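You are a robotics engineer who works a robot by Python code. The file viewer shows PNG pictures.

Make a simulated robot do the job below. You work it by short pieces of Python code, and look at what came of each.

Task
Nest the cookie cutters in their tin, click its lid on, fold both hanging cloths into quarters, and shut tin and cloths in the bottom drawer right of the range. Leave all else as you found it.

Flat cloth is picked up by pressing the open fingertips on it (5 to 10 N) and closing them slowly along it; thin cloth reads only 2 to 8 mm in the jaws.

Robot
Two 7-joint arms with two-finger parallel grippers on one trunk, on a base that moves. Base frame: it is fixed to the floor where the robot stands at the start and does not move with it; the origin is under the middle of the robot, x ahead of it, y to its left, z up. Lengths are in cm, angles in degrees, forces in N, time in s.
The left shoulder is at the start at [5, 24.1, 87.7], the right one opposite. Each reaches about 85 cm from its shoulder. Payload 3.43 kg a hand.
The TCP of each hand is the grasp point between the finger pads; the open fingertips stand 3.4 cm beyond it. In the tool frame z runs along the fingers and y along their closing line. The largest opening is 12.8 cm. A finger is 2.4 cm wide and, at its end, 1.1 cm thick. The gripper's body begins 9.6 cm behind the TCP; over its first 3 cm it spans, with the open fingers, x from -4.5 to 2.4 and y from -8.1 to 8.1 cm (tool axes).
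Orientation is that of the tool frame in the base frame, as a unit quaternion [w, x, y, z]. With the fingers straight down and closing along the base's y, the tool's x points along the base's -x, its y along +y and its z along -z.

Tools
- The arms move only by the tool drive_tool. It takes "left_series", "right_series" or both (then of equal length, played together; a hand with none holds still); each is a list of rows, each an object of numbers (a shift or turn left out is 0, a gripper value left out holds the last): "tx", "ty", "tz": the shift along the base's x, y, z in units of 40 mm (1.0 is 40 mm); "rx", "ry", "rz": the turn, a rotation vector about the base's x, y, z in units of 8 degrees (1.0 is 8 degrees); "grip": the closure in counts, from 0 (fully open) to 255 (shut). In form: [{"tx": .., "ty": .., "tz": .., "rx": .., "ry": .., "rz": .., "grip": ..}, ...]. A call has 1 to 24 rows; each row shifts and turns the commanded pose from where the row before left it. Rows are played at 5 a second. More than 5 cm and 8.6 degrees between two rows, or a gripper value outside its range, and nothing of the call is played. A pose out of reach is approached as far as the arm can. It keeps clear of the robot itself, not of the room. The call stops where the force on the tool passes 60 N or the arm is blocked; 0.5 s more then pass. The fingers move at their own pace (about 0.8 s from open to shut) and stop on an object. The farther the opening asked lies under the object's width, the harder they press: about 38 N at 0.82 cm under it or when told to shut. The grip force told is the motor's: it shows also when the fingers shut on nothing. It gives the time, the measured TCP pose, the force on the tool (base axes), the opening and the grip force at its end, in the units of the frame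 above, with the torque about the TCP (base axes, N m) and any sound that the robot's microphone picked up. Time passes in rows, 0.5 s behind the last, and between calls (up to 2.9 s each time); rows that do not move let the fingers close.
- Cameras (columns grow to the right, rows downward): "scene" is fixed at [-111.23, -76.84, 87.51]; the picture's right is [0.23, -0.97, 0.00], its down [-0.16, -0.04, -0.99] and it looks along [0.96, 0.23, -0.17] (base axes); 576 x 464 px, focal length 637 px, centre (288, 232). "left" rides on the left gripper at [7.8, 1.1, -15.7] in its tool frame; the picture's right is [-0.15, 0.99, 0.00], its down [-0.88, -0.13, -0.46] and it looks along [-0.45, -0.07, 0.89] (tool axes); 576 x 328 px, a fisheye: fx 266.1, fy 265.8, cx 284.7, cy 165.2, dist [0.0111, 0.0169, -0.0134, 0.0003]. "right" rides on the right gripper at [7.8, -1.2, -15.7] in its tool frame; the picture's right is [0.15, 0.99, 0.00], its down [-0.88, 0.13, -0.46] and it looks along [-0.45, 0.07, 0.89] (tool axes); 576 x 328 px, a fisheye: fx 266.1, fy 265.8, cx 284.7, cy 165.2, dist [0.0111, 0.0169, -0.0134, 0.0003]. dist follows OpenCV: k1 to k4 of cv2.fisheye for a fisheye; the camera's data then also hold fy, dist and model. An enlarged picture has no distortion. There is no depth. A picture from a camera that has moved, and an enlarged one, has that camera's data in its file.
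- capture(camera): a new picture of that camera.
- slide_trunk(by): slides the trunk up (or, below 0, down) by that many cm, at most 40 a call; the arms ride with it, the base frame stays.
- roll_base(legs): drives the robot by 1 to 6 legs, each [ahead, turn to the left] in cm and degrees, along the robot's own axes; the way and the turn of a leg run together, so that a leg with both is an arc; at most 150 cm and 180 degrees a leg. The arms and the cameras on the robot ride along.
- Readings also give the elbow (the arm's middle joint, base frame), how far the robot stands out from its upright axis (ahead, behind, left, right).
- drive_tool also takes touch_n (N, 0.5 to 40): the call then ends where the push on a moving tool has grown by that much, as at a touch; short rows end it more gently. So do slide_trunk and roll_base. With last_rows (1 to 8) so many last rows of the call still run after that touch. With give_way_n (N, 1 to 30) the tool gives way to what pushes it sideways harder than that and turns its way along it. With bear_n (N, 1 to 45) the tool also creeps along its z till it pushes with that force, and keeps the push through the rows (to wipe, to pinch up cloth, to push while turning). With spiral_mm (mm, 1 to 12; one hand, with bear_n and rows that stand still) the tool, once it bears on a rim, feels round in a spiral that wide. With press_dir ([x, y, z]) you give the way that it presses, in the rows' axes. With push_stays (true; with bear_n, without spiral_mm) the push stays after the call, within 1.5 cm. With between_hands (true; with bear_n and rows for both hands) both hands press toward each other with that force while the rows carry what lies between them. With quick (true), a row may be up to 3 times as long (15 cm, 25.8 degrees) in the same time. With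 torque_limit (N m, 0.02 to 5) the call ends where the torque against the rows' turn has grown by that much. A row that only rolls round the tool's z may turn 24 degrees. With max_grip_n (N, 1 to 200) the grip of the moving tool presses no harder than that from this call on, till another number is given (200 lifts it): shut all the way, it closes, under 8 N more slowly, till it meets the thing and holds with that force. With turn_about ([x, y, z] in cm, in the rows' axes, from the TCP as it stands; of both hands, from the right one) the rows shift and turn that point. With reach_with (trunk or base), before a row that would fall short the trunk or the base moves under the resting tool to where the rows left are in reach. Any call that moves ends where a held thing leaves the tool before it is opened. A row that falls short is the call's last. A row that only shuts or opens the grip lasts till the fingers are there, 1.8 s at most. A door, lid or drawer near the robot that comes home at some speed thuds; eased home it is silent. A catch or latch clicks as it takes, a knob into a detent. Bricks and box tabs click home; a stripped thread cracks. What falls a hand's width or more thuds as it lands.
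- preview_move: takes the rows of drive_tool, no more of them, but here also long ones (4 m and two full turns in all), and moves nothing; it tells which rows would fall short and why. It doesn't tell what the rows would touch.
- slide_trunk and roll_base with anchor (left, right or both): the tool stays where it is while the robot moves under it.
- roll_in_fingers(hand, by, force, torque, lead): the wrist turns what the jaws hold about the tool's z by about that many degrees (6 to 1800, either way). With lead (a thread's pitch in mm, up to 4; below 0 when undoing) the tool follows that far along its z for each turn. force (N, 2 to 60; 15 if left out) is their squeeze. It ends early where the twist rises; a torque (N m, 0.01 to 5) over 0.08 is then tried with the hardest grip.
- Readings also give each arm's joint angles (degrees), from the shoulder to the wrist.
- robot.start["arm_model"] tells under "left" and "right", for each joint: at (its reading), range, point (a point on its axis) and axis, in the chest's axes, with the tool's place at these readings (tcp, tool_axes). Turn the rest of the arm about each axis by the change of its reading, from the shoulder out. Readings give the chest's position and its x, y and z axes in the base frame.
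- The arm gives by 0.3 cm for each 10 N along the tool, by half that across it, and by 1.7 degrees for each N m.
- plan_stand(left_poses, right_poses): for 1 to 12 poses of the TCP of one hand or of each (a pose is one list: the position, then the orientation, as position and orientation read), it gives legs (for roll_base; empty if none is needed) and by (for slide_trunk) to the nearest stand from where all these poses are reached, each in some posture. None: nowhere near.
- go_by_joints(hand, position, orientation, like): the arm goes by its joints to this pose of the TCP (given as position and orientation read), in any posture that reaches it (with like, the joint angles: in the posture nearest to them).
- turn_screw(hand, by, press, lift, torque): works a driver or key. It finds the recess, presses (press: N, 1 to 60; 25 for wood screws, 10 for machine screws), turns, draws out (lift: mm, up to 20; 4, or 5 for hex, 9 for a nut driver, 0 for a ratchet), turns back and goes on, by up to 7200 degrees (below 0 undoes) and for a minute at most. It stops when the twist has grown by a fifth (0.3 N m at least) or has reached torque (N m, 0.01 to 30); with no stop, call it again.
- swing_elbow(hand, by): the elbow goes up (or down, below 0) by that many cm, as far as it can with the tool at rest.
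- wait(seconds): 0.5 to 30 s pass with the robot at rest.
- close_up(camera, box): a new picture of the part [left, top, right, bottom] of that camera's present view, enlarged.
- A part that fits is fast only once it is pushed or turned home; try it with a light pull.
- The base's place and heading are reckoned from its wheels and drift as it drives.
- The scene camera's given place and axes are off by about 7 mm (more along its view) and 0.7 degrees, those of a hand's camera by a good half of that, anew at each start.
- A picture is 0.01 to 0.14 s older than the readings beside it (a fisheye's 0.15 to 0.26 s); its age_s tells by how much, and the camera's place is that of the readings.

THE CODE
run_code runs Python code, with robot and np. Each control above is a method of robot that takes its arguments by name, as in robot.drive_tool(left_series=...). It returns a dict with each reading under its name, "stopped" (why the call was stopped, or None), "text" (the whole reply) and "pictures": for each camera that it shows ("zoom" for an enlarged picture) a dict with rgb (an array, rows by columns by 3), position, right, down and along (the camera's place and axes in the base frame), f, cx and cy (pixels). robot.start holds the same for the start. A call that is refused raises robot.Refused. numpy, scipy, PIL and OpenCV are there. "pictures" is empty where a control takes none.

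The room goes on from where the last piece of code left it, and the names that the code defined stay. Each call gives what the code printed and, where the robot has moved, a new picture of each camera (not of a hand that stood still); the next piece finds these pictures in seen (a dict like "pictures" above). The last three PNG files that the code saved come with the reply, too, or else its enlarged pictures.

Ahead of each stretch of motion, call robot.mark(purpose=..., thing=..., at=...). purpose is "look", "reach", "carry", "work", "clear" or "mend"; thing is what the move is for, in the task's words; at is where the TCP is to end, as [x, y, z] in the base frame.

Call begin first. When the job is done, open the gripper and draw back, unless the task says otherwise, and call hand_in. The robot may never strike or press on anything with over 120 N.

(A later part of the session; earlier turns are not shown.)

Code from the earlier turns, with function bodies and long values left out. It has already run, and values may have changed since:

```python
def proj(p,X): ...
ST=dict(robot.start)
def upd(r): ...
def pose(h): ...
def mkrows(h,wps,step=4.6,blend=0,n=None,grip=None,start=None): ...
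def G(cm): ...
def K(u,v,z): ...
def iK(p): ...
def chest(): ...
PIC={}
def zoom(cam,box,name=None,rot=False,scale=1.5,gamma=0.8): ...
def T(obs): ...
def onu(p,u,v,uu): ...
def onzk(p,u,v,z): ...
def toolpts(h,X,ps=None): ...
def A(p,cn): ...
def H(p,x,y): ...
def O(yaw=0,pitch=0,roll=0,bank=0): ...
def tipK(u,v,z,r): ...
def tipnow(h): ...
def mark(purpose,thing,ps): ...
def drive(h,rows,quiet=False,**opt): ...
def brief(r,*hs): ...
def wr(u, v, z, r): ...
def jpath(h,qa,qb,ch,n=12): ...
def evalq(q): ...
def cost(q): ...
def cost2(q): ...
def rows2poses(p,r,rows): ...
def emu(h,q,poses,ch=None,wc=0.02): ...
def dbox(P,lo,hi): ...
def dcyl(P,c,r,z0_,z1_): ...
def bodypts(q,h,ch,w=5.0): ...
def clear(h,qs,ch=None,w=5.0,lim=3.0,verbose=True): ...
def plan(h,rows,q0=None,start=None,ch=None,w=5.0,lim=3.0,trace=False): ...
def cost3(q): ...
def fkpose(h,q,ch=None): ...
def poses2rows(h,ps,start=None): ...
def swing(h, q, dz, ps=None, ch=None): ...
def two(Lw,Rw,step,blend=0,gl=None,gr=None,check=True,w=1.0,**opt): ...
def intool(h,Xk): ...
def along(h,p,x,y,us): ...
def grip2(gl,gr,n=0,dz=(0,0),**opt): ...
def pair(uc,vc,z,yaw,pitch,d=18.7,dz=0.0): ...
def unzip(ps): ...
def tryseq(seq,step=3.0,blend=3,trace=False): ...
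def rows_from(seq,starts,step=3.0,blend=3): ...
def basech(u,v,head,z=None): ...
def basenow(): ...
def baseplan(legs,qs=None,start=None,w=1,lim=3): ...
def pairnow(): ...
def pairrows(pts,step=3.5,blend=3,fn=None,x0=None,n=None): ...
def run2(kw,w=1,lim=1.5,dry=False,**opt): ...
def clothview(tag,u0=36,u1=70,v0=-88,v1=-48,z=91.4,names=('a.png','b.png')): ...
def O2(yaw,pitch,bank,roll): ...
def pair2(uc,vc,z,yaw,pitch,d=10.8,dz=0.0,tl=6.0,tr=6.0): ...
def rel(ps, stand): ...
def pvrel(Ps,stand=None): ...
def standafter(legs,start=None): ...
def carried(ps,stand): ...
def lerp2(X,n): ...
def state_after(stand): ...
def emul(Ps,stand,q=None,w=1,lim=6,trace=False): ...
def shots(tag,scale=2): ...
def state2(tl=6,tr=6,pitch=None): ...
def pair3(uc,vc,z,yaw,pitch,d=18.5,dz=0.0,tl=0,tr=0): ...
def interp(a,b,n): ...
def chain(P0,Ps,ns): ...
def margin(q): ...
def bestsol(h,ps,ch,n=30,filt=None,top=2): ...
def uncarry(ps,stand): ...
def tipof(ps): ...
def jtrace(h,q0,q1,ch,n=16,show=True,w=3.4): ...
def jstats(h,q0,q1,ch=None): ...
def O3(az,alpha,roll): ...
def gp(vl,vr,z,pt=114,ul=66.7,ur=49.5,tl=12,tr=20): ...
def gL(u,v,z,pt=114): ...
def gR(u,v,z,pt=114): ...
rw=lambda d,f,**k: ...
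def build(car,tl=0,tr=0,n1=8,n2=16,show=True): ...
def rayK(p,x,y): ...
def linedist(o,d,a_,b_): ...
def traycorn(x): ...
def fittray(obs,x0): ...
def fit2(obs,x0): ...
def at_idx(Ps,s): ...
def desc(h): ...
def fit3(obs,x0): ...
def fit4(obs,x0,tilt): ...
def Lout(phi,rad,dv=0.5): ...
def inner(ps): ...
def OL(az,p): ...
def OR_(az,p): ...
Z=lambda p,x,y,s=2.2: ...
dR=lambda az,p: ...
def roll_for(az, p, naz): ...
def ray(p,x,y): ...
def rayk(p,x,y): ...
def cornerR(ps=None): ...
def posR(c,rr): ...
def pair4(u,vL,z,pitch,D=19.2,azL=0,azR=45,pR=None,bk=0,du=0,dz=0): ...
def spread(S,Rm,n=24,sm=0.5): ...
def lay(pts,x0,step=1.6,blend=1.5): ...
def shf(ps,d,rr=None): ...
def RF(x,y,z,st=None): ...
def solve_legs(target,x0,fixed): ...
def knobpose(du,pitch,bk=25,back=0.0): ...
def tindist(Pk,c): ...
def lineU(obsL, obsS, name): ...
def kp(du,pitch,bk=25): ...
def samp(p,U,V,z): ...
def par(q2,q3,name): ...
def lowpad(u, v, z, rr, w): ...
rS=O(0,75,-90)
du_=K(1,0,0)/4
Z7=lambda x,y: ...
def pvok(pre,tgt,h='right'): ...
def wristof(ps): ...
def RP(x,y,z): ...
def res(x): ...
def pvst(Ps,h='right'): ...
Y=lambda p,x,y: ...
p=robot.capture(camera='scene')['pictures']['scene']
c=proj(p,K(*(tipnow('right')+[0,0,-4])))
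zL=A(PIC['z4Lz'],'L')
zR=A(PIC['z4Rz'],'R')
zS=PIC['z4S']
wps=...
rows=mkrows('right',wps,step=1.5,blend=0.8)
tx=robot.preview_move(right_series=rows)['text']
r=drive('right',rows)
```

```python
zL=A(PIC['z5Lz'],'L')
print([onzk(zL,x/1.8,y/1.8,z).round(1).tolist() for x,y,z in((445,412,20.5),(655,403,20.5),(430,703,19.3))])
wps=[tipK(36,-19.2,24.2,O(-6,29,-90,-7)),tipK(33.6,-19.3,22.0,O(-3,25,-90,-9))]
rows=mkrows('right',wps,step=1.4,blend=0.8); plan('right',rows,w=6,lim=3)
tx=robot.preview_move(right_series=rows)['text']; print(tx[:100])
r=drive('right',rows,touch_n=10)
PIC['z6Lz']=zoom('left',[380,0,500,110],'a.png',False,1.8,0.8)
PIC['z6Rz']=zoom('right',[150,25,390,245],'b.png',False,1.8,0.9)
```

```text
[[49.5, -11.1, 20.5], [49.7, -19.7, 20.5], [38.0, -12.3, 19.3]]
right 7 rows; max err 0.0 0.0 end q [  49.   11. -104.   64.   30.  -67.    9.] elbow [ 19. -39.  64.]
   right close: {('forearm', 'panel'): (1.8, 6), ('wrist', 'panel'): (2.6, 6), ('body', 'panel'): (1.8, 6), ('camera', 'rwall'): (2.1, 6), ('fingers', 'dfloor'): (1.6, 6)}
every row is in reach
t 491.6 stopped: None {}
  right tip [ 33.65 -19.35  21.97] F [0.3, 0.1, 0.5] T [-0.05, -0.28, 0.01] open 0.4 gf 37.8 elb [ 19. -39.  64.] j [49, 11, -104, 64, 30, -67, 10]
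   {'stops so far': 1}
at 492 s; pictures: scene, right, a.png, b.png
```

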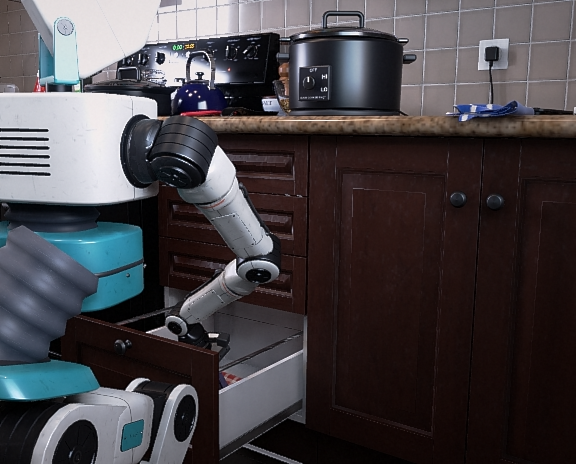

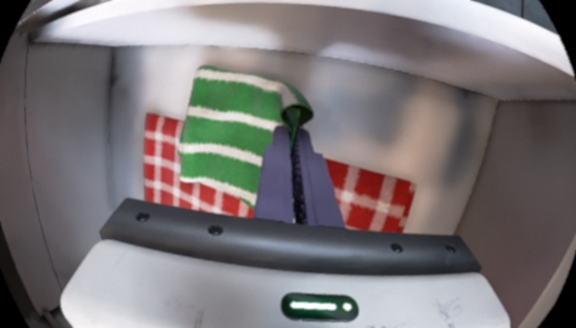

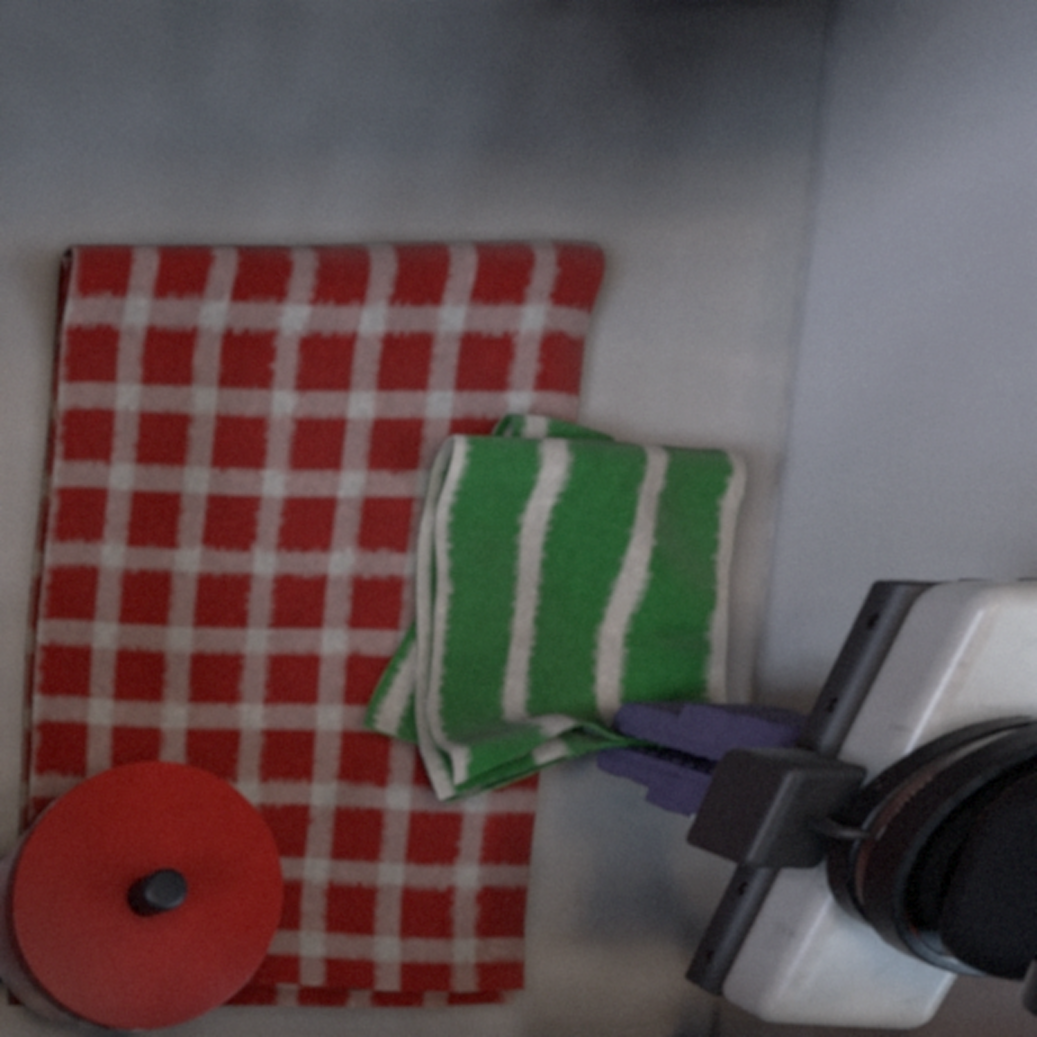

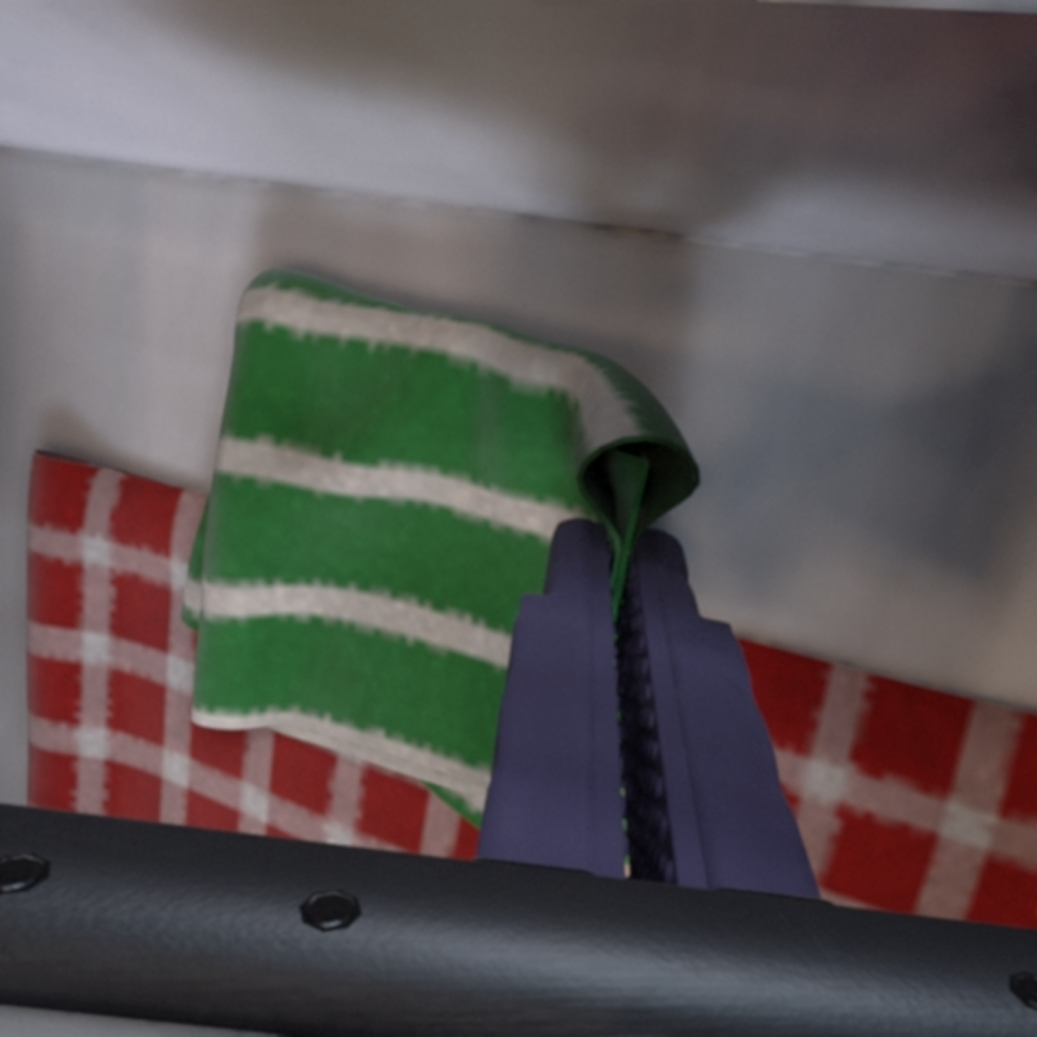

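```python
mark('clear','green cloth',tipK(32.5,-19.3,27,O(-3,20,-90,-9)))
r=drive('right',[dict(grip=G(6.0))],quiet=True)
PIC['z7Lz']=zoom('left',[380,0,500,110],'a.png',False,1.8,0.8)
PIC['z7Rz']=zoom('right',[150,25,390,245],'b.png',False,1.8,0.9); brief(r,'right')
```

```text
t 492.5 stopped: None {}
  right tip [ 33.63 -19.36  22.02] F [-0.1, -0.6, 1.1] T [0.03, -0.09, -0.05] open 6.01 gf 0.1 elb [ 19. -39.  64.] j [49, 11, -104, 64, 30, -67, 10]
   {'left_mean force': [1.17, -1.58, -0.95], 'right_mean force': [0.28, -0.51, 0.72], 'stops so far': 1}
at 493 s; pictures: scene, right, a.png, b.png
```

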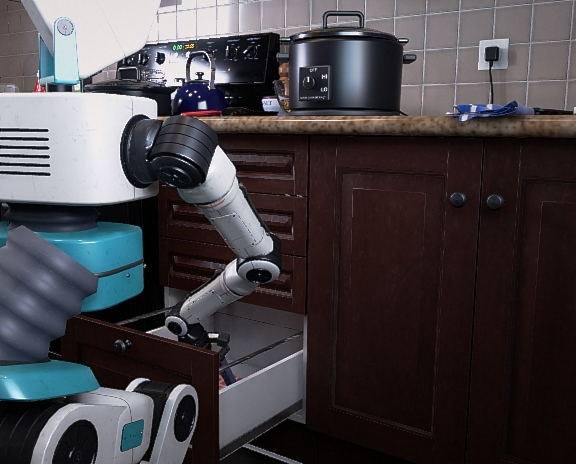

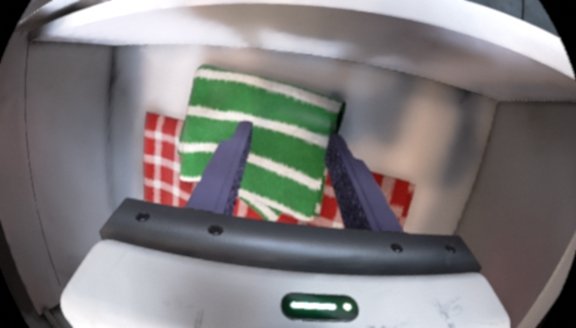

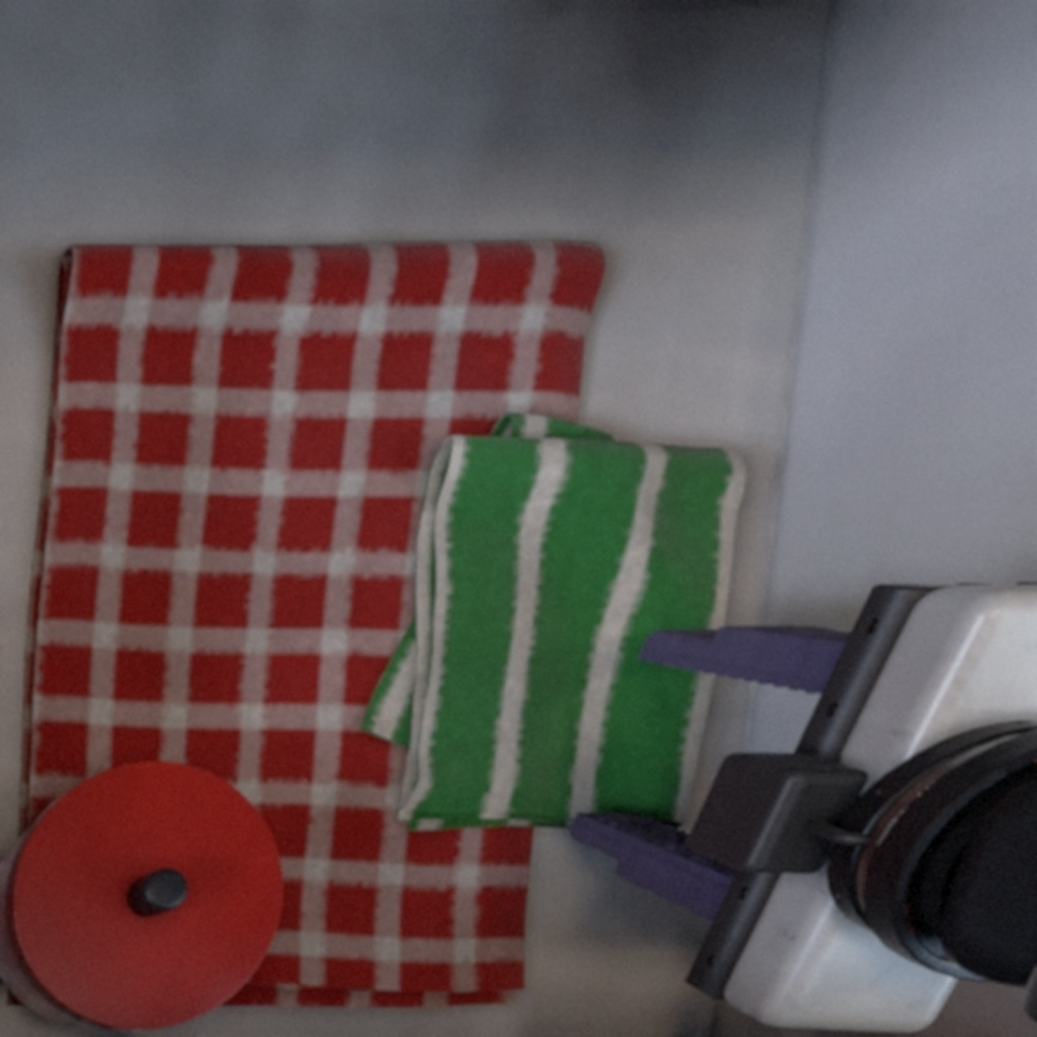

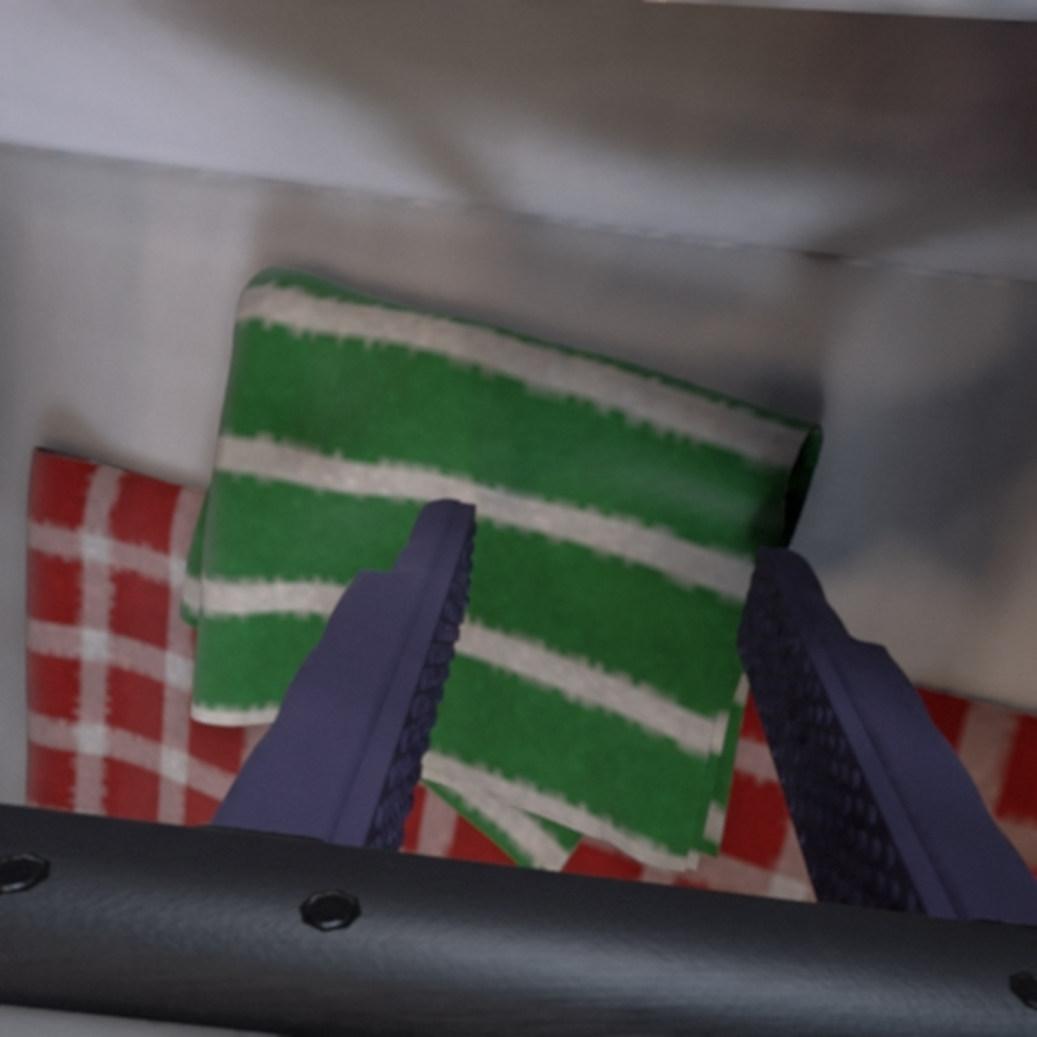

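```python
ch=chest()
preB=tipK(36.5,-72.5,92.5,O(0,75,-90))
for nm,mid in (('a',[tipK(36,-24,55,O(5,30,-90,0)),tipK(38,-46,62,O(15,35,-90,0)),tipK(37,-68,78,O(10,58,-90,0))]),
               ('b',[tipK(36,-24,52,O(5,30,-90,0)),tipK(38,-46,56,O(15,35,-90,0)),tipK(37,-68,74,O(10,55,-90,0))]),
               ('c',[tipK(36,-24,55,O(10,33,-90,0)),tipK(38,-44,66,O(25,45,-90,0)),tipK(37,-66,82,O(15,65,-90,0))])):
    wps=[tipK(33.5,-19,36,O(0,24,-90,-7))]+mid+[preB]
    rows=mkrows('right',wps,step=4.8,blend=6); print(nm,len(rows))
    o=emu('right',ST['right_joint angles'],rows2poses(*pose('right'),rows),None,0.003); Q=np.array([x[0] for x in o]); print(Q.min(0).round(0),Q.max(0).round(0))
    plan('right',rows,w=5,lim=3.0); print(robot.preview_move(right_series=rows[:24])['text'][:150])
```

```text
a 23
[  51.   14. -104.   70.   30.  -88.  -96.] [ 99. 130. -62. 134. 101. -49.  10.]
right 23 rows; max err 0.0 0.0 end q [ 99. 129. -62. 112.  97. -49. -88.] elbow [-14. -71.  82.]
   right close: {('forearm', 'panel'): (2.9, 0), ('body', 'panel'): (2.4, 0), ('fingers', 'counter'): (2.7, 19)}
every row is in reach
b 23
[  51.   14. -104.   70.   30.  -86.  -98.] [ 91. 132. -60. 133. 104. -40.  10.]
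right 23 rows; max err 0.0 0.0 end q [ 91. 132. -60. 112. 101. -43. -89.] elbow [-16. -71.  85.]
   right close: {('forearm', 'panel'): (2.9, 0), ('body', 'panel'): (2.4, 0), ('fingers', 'counter'): (2.9, 19)}
every row is in reach
c 22
[  51.   14. -104.   70.   30.  -86. -101.] [ 99. 130. -62. 139. 107. -44.  10.]
right 22 rows; max err 0.0 0.0 end q [ 96. 130. -62. 112.  98. -47. -89.] elbow [-15. -71.  83.]
   right close: {('forearm', 'panel'): (2.9, 0), ('body', 'panel'): (2.4, 0), ('fingers', 'counter'): (2.7, 18)}
every row is in reach
at 493 s; pictures: scene
```

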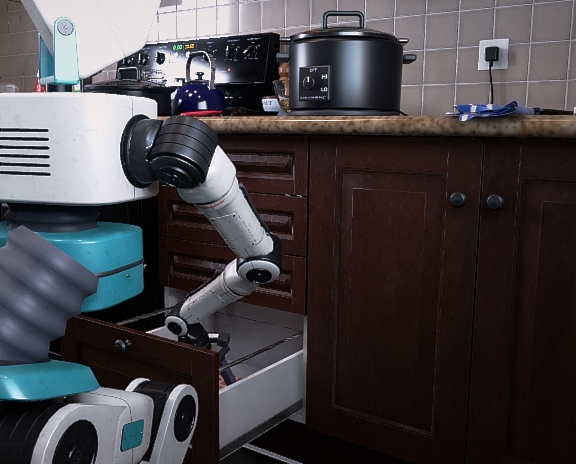

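```python
preB=tipK(35.5,-73,92.8,O(0,73,-90))
wps=[tipK(33.7,-19,36,O(0,23,-90,-7)),tipK(36,-24,55,O(5,30,-90,0)),tipK(38,-46,62,O(15,35,-90,0)),tipK(35.5,-68,78,O(10,57,-90,0)),preB]
rows=mkrows('right',wps,step=4.8,blend=6); rows[4]['grip']=G(3.6); print(len(rows))
plan('right',rows,w=5,lim=3.0); tx=robot.preview_move(right_series=rows)['text']; print(tx[:150])
mark('reach','blue cloth',tipK(43,-73,92.5,O(0,75,-90)))
if 'every row' in tx:
    r=drive('right',rows)
    PIC['z8Lz']=zoom('left',[380,0,500,110],'a.png',False,1.8,0.8)
    PIC['z8Rz']=zoom('right',[225,50,345,200],'b.png',False,2,0.9)
    p=robot.capture(camera='scene')['pictures']['scene']; c=proj(p,K(44,-73,92))
    PIC['z8S']=zoom('scene',[c[0]-55,c[1]-40,c[0]+55,c[1]+40],'c.png',False,1.8,0.8)
```

```text
23
right 23 rows; max err 0.0 0.0 end q [ 98. 129. -60. 111.  99. -53. -89.] elbow [-14. -71.  83.]
   right close: {('forearm', 'panel'): (2.9, 0), ('body', 'panel'): (2.5, 0)}
every row is in reach
t 497.8 stopped: None {}
  right tip [ 35.49 -72.95  92.79] F [1.7, -3.8, 0.5] T [0.15, -0.03, 0.57] open 3.6 gf 0.0 elb [-14. -71.  82.] j [100, 128, -60, 111, 97, -55, -89]
   {'stops so far': 1}
at 498 s; pictures: scene, right, a.png, b.png, c.png
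```

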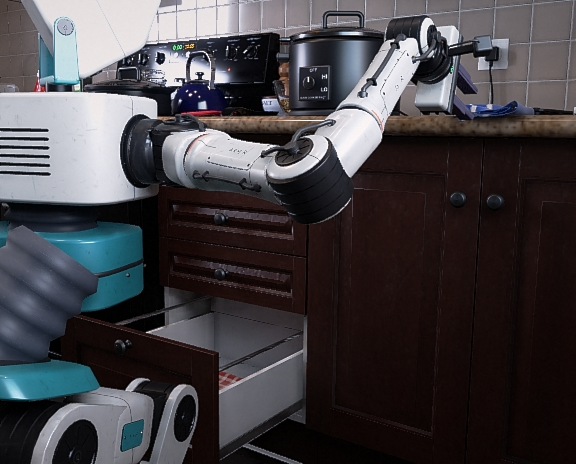

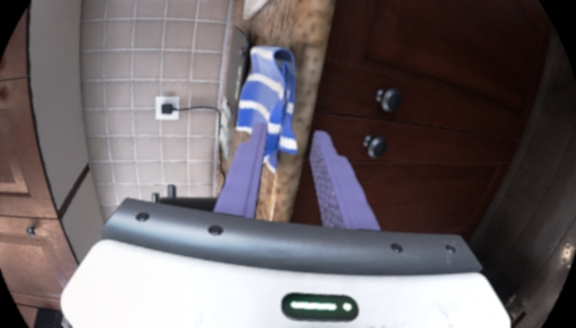

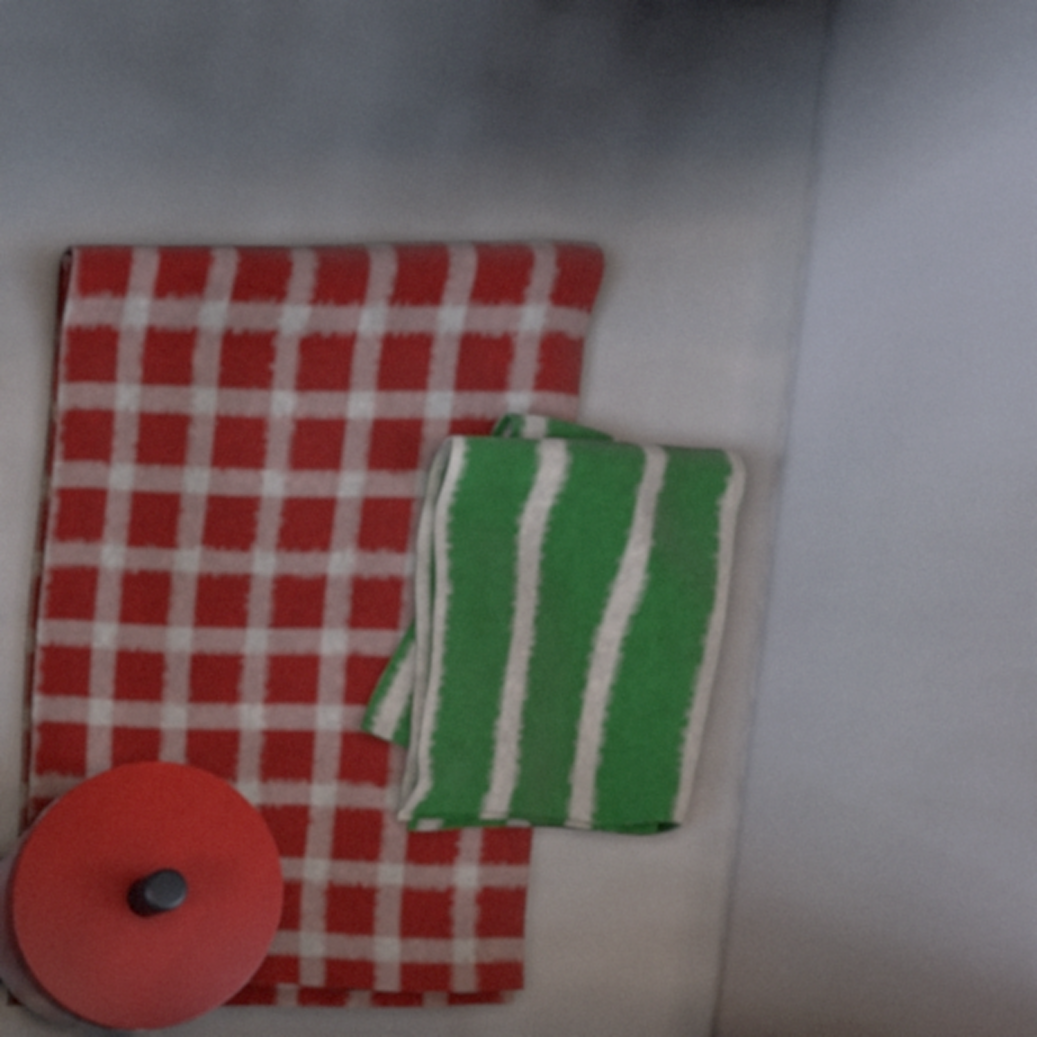

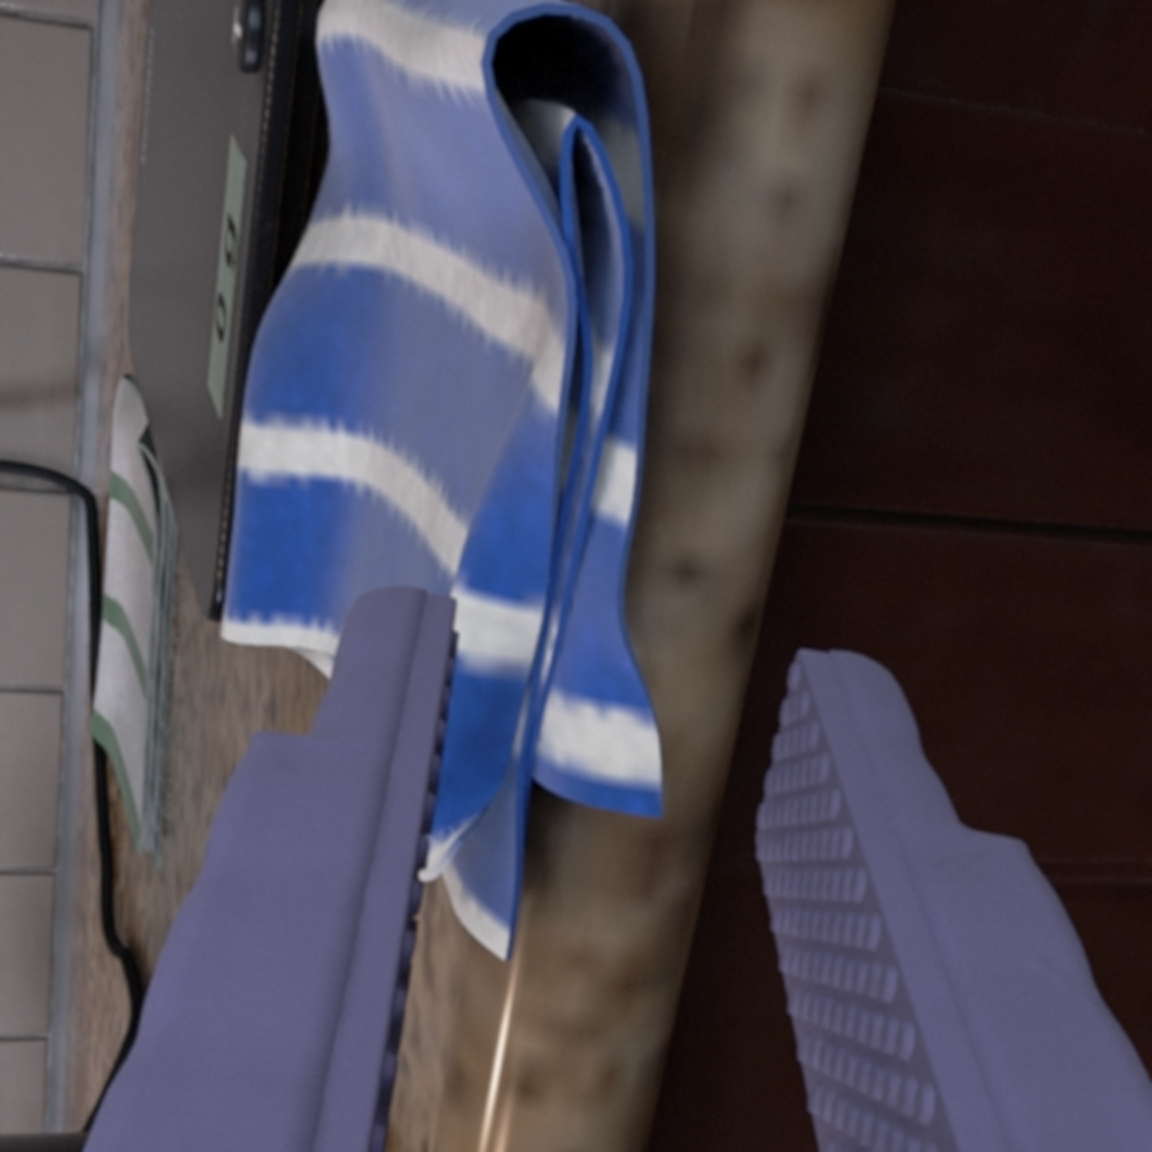

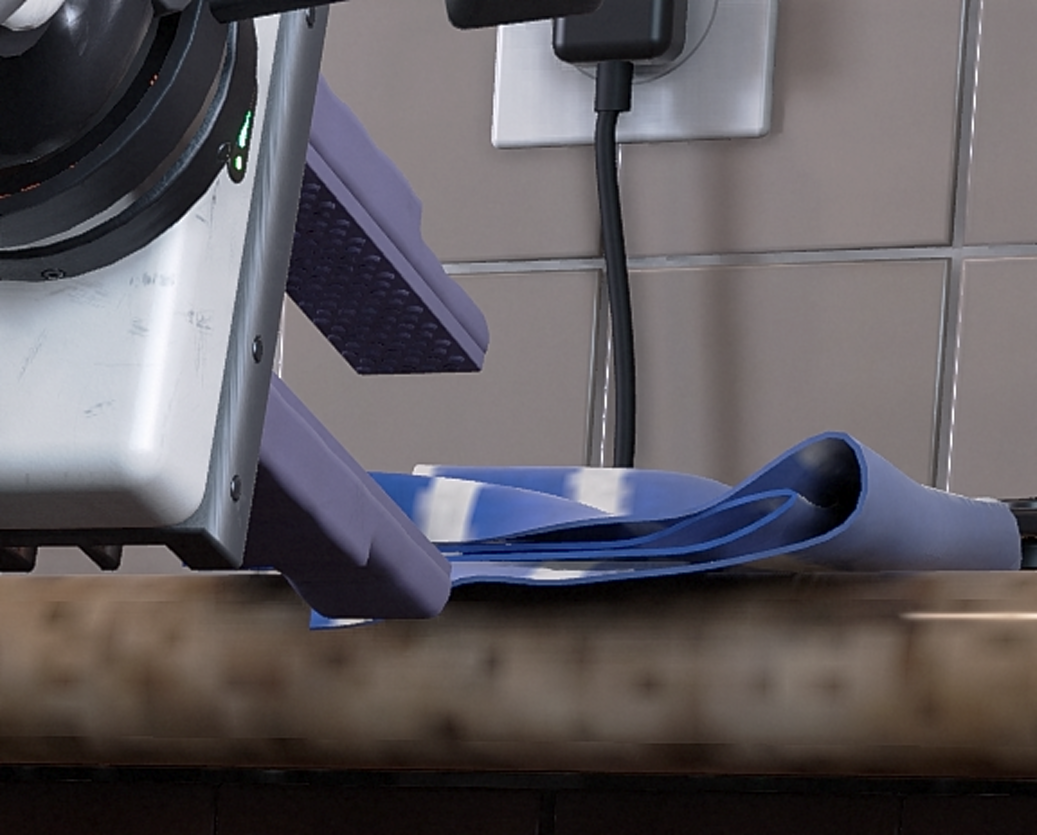

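```python
bR=A(PIC['z8Rz'],'R'); bS=PIC['z8S']
off=np.mean([(proj(bS,toolpts('right',pt))+0.27)*1.8-np.array(q) for pt,q in(([1.2,-1.8,3.4],(480,371)),([-1.2,-1.8,3.4],(358,374)))],0); print('scene offset px',off)
S_=lambda x,y:Z(bS,x+off[0],y+off[1],1.8)
for nm,qr,qs in(('inner fold',(577,117),(800,494)),('L4 stripe R',(640,447),(590,579)),('L4 stripe L',(635,528),(528,580)),('L4 corner',(662,817),(310,629)),('L1 stripe2 R',(547,608),(473,538)),('L1 stripe2 L',(537,668),(428,541)),('loop top',(487,60),(835,435)),('L3 stripe R',(622,345),(632,556))):
    print(nm,*T([H(bR,*qr),S_(*qs)]))
print('counter top in scene',onu(*S_(950,572),44).round(2))
print('bullnose silhouette',[onzk(bR,x/2,y/2,88.0).round(2) for x,y in((892,5),(775,560),(650,1140))])
```

```text
scene offset px [ -31.53 -101.89]
inner fold [ 41.21 -78.6   92.33] [0.05, 0.05]
L4 stripe R [ 41.05 -74.7   90.82] [0.1, 0.1]
L4 stripe L [ 40.67 -73.65  90.82] [0.07, 0.07]
L4 corner [ 39.9  -69.67  89.93] [0.05, 0.05]
L1 stripe2 R [ 41.26 -72.3   91.67] [0.11, 0.11]
L1 stripe2 L [ 41.34 -71.38  91.64] [0.12, 0.12]
loop top [ 41.7  -79.06  93.43] [0.05, 0.05]
L3 stripe R [ 40.92 -75.78  91.28] [0.16, 0.16]
counter top in scene [ 44.   -80.8   90.91]
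bullnose silhouette [array([ 42.11, -80.35,  88.  ]), array([ 42.1 , -72.82,  88.  ]), array([ 42.19, -62.33,  88.  ])]
at 498 s; pictures: none, as the robot has not moved
```

```python
w_=3.6; vB=-73.0
ps=[lowpad(u,vB,z,rS,w_) for u,z in((36.3,90.3),(38.0,89.6),(39.8,89.55),(41.1,89.6),(41.75,89.9),(41.95,90.4),(42.0,90.95),(42.05,91.45),(42.17,91.85),(42.35,92.15),(42.7,92.3),(43.2,92.25))]
rows=poses2rows('right',ps); print(robot.preview_move(right_series=rows)['text'][:100])
r=drive('right',rows,touch_n=8)
print('low pad',iK(toolpts('right',[0,1.8,3.4])).round(2))
PIC['z9Rz']=zoom('right',[225,50,355,200],'b.png',False,1.8,0.9)
PIC['z9S']=zoom('scene',[c[0]-55,c[1]-40,c[0]+55,c[1]+40],'c.png',False,1.8,0.8)
```

```text
every row is in reach
t 502.5 stopped: None {}
  right tip [ 43.71 -73.03  94.  ] F [0.3, -1.8, 1.7] T [0.1, 0.15, 0.31] open 3.6 gf 0.0 elb [ -7. -73.  84.] j [96, 115, -61, 102, 90, -50, -85]
   {'stops so far': 1}
low pad [ 43.24 -73.02  92.26]
at 503 s; pictures: scene, right, b.png, c.png
```

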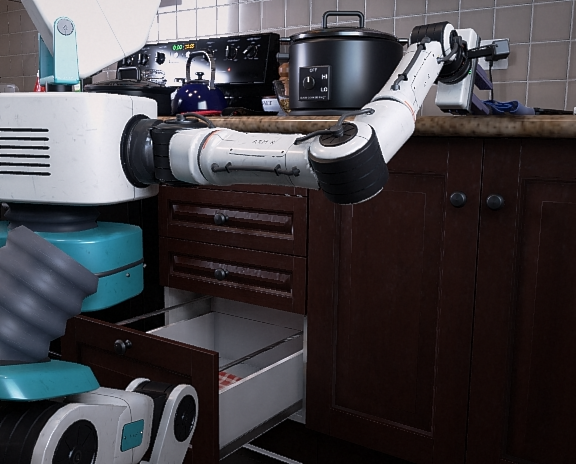

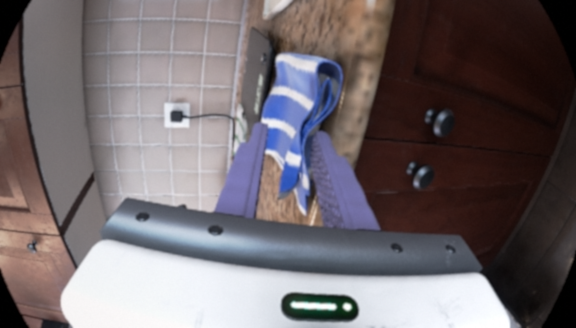

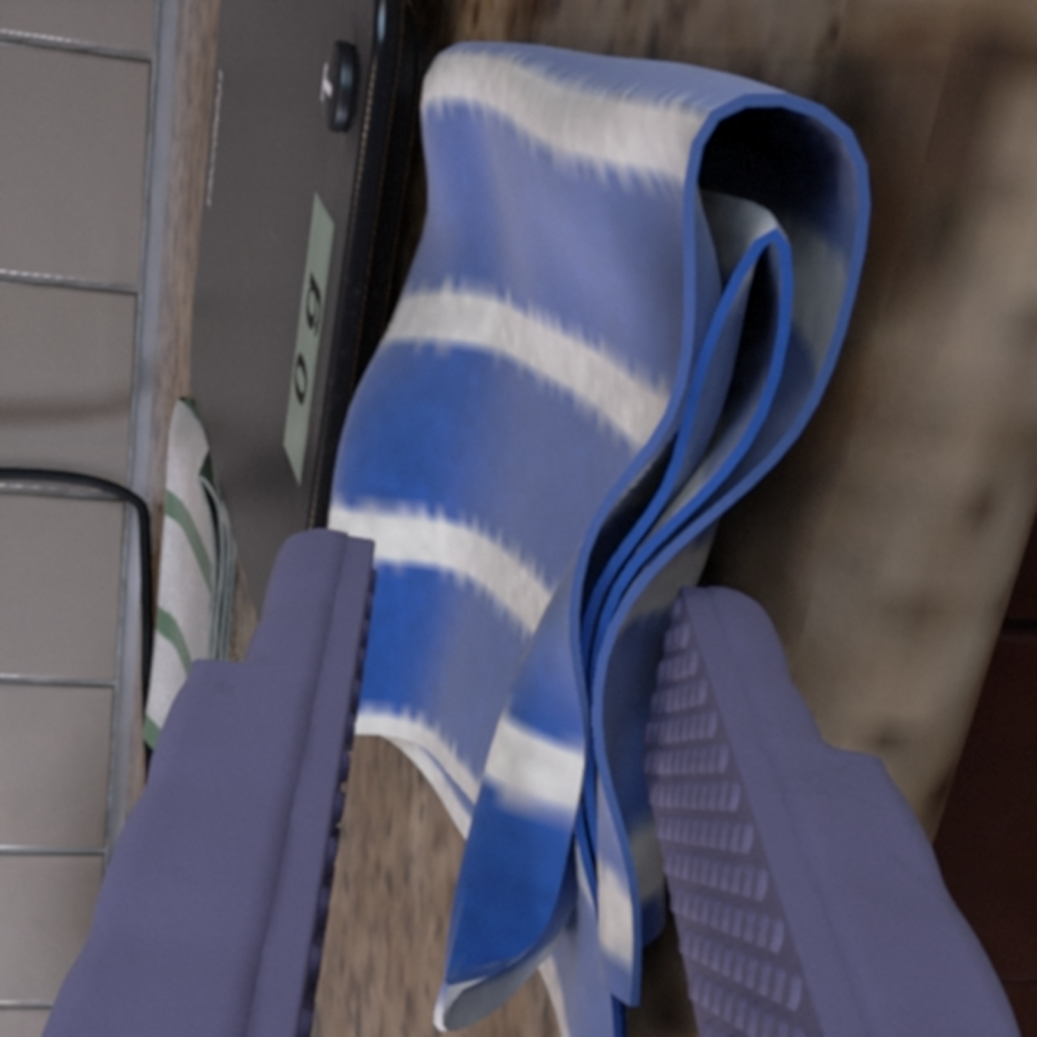

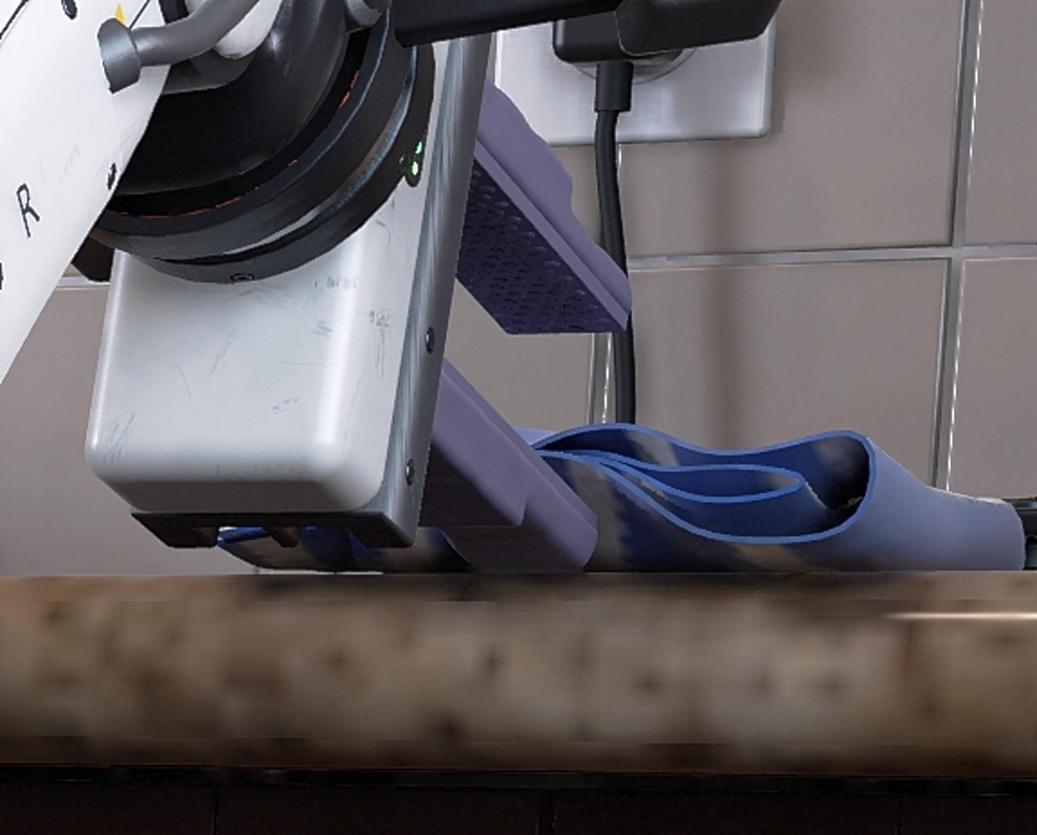

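```python
r=drive('right',[rw(du_,0.3,grip=255),rw(du_,0.25),dict(tx=0.0),dict(tx=0.0),dict(tx=0.0)])
PIC['A0Rz']=zoom('right',[225,50,355,200],'b.png',False,1.8,0.9)
PIC['A0S']=zoom('scene',[c[0]-55,c[1]-40,c[0]+55,c[1]+40],'c.png',False,1.8,0.8)
```

```text
t 503.6 stopped: None {}
  right tip [ 44.26 -72.98  94.  ] F [1.6, -2.1, -0.4] T [-0.07, -0.16, 0.31] open 0.4 gf 38.1 elb [ -7. -73.  84.] j [96, 114, -61, 101, 89, -49, -85]
   {'left_mean force': [2.86, -0.36, -0.73], 'right_mean force': [1.52, -2.07, -0.42], 'stops so far': 1}
at 504 s; pictures: scene, right, b.png, c.png
```

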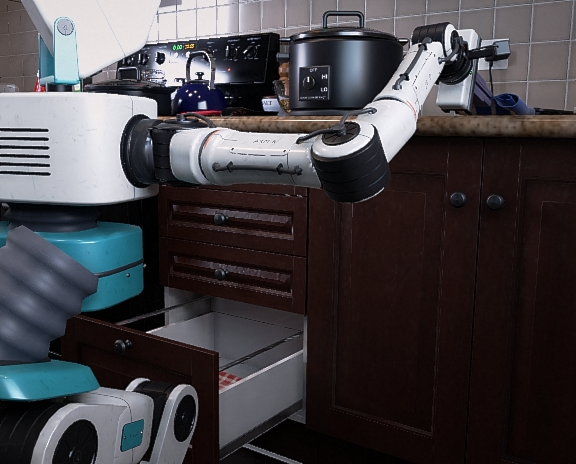

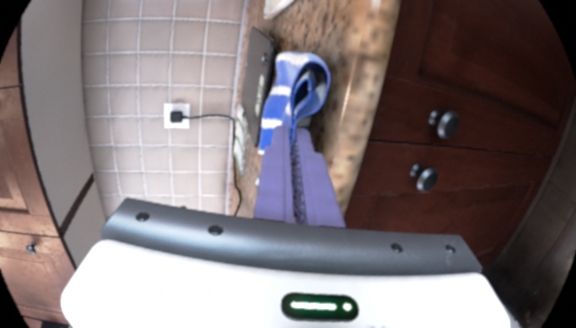

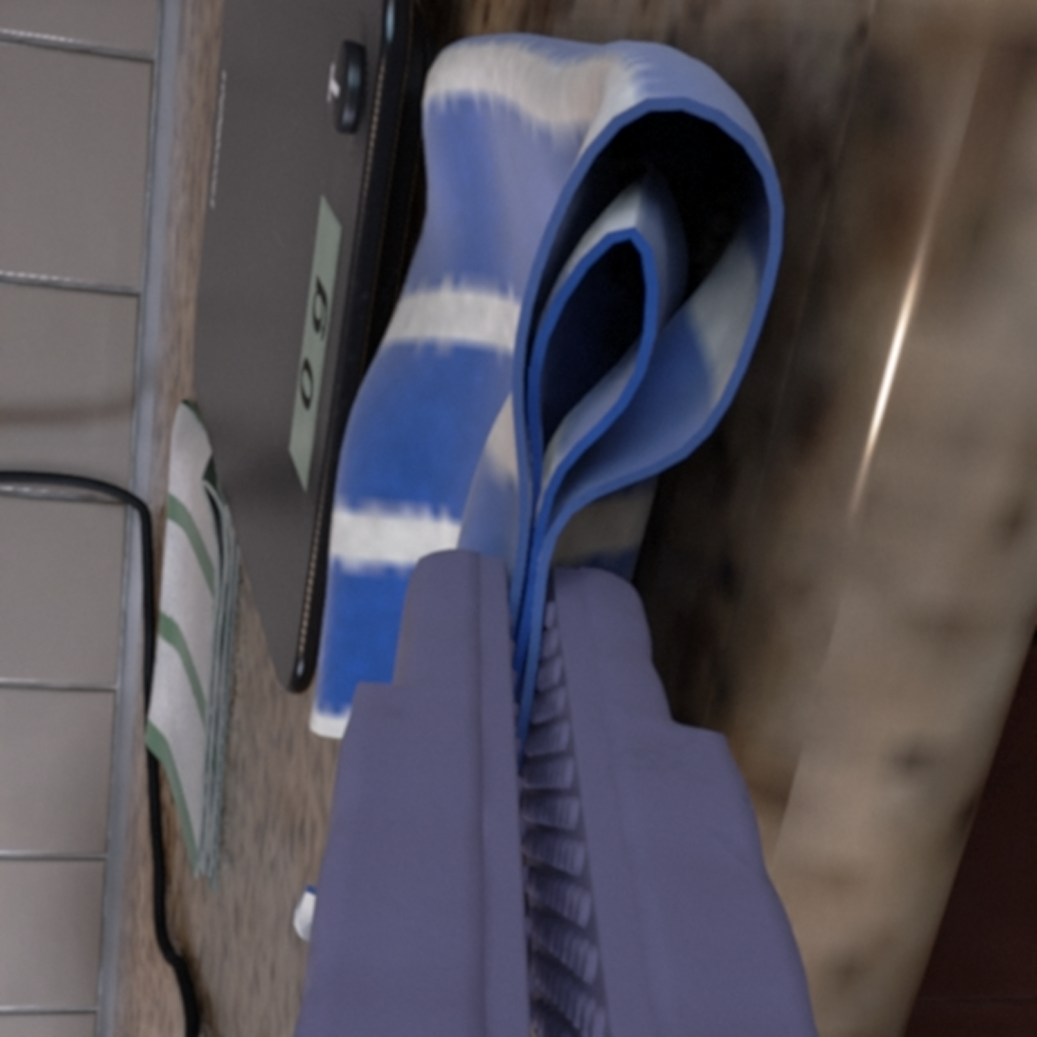

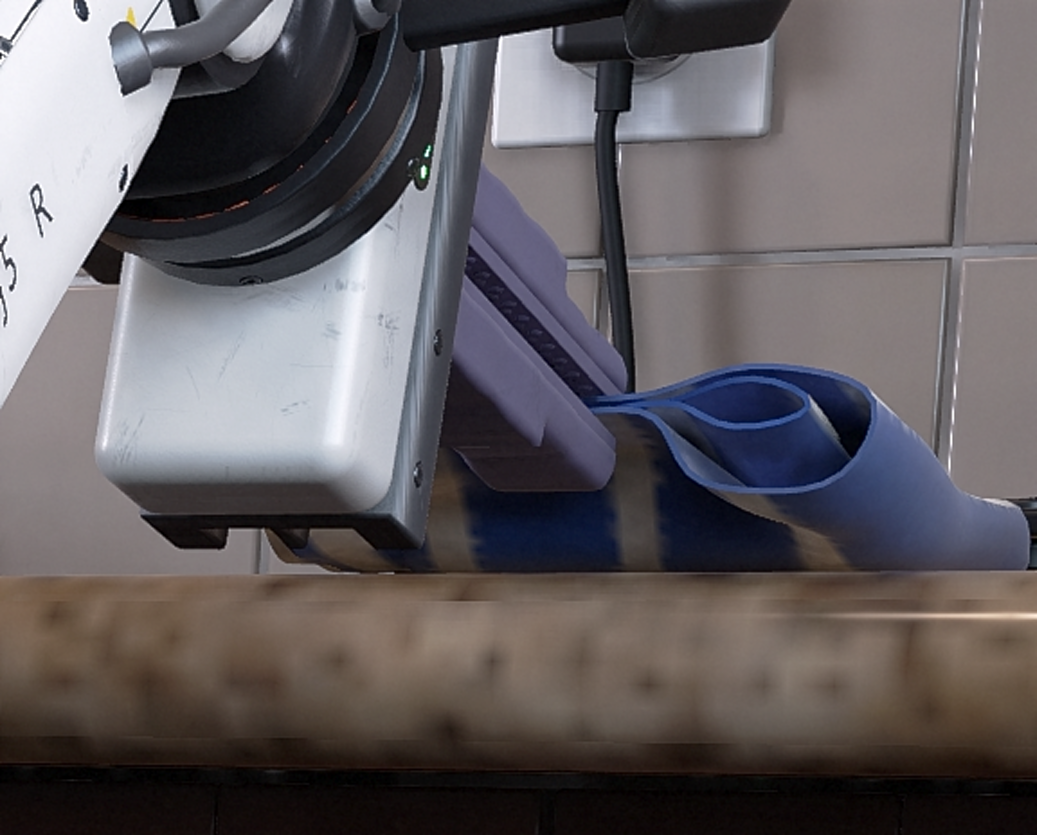

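```python
w1=[tipK(41,-72.8,97,O(0,74,-90)),tipK(36,-72.3,102,O(0,72,-90)),tipK(31.5,-71,102,O(2,69,-90)),tipK(31.5,-67,86,O(10,56,-90))]
w2=[tipK(35,-47,66,O(15,37,-90)),tipK(35,-24,61,O(10,36,-90,3)),tipK(36,-6,54,O(5,45,-90,12))]
rowsA=mkrows('right',w1+w2,step=4.0,blend=5,n=30); print(len(rowsA))
o=emu('right',ST['right_joint angles'],rows2poses(*pose('right'),rowsA),None,0.003); Q=np.array([x[0] for x in o]); print(Q.min(0).round(0),Q.max(0).round(0))
plan('right',rowsA,w=0.5,lim=4)
print(robot.preview_move(right_series=poses2rows('right',w1+w2))['text'][:200])
print(max(np.linalg.norm([r_['tx'],r_['ty'],r_['tz']])*4 for r_ in rowsA))
```

```text
30
[ 72.  17. -94. 101.  25. -91. -91.] [103. 127. -36. 142. 104. -52.  21.]
right 30 rows; max err 0.0 0.0 end q [ 72.  17. -94. 108.  25. -89.  21.] elbow [ 25. -41.  75.]
   right close: {('fingers', 'counter'): (2.6, 0)}
every row is in reach
3.6199597124829994
at 504 s; pictures: scene
```

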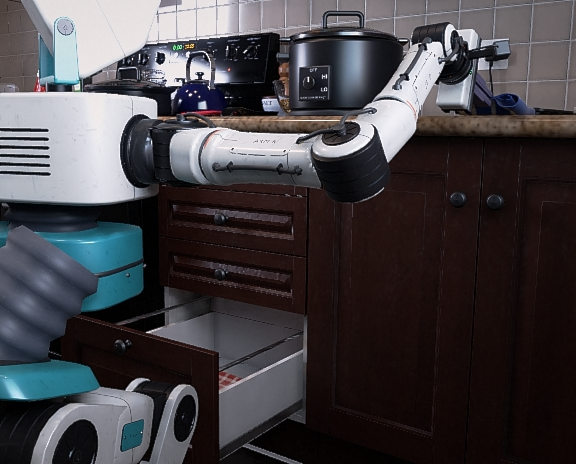

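```python
mark('carry','blue cloth',tipK(36,-2.5,22.3,O(8,27,-90,15)))
rows=mkrows('right',w1[:2],step=2.0,blend=2); r=drive('right',rows)
PIC['A1Rz']=zoom('right',[240,30,420,230],'c.png',False,1.6,0.9)
if r['stopped'] is None and ST['right_opening']>0.35:
    rows=mkrows('right',w1[2:]+w2,step=4.3,blend=5); print(len(rows))
    tx=robot.preview_move(right_series=rows)['text']; print(tx[:100])
    if 'every row' in tx:
        r=drive('right',rows)
        PIC['A2Rz']=zoom('right',[250,25,420,225],'b.png',False,1.8,0.9)
        p=robot.capture(camera='scene')['pictures']['scene']; c=proj(p,K(*(tipnow('right')+[2,0,-7])))
        PIC['A2S']=zoom('scene',[c[0]-60,c[1]-60,c[0]+60,c[1]+60],'a.png',False,1.8,0.7)
```

```text
t 505.6 stopped: None {}
  right tip [ 35.99 -72.3  101.93] F [1.0, -0.9, -0.6] T [-0.05, -0.22, 0.03] open 0.4 gf 38.0 elb [ -6. -73.  85.] j [94, 112, -37, 100, 92, -74, -85]
   {'stops so far': 1}
23
every row is in reach
t 510.8 stopped: None {}
  right tip [36.   -6.01 54.01] F [0.3, -1.4, 1.0] T [0.04, 0.11, 0.2] open 0.4 gf 38.2 elb [ 25. -41.  75.] j [72, 18, -93, 108, 24, -89, 20]
   {'stops so far': 1}
at 511 s; pictures: scene, right, c.png, b.png, a.png
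```

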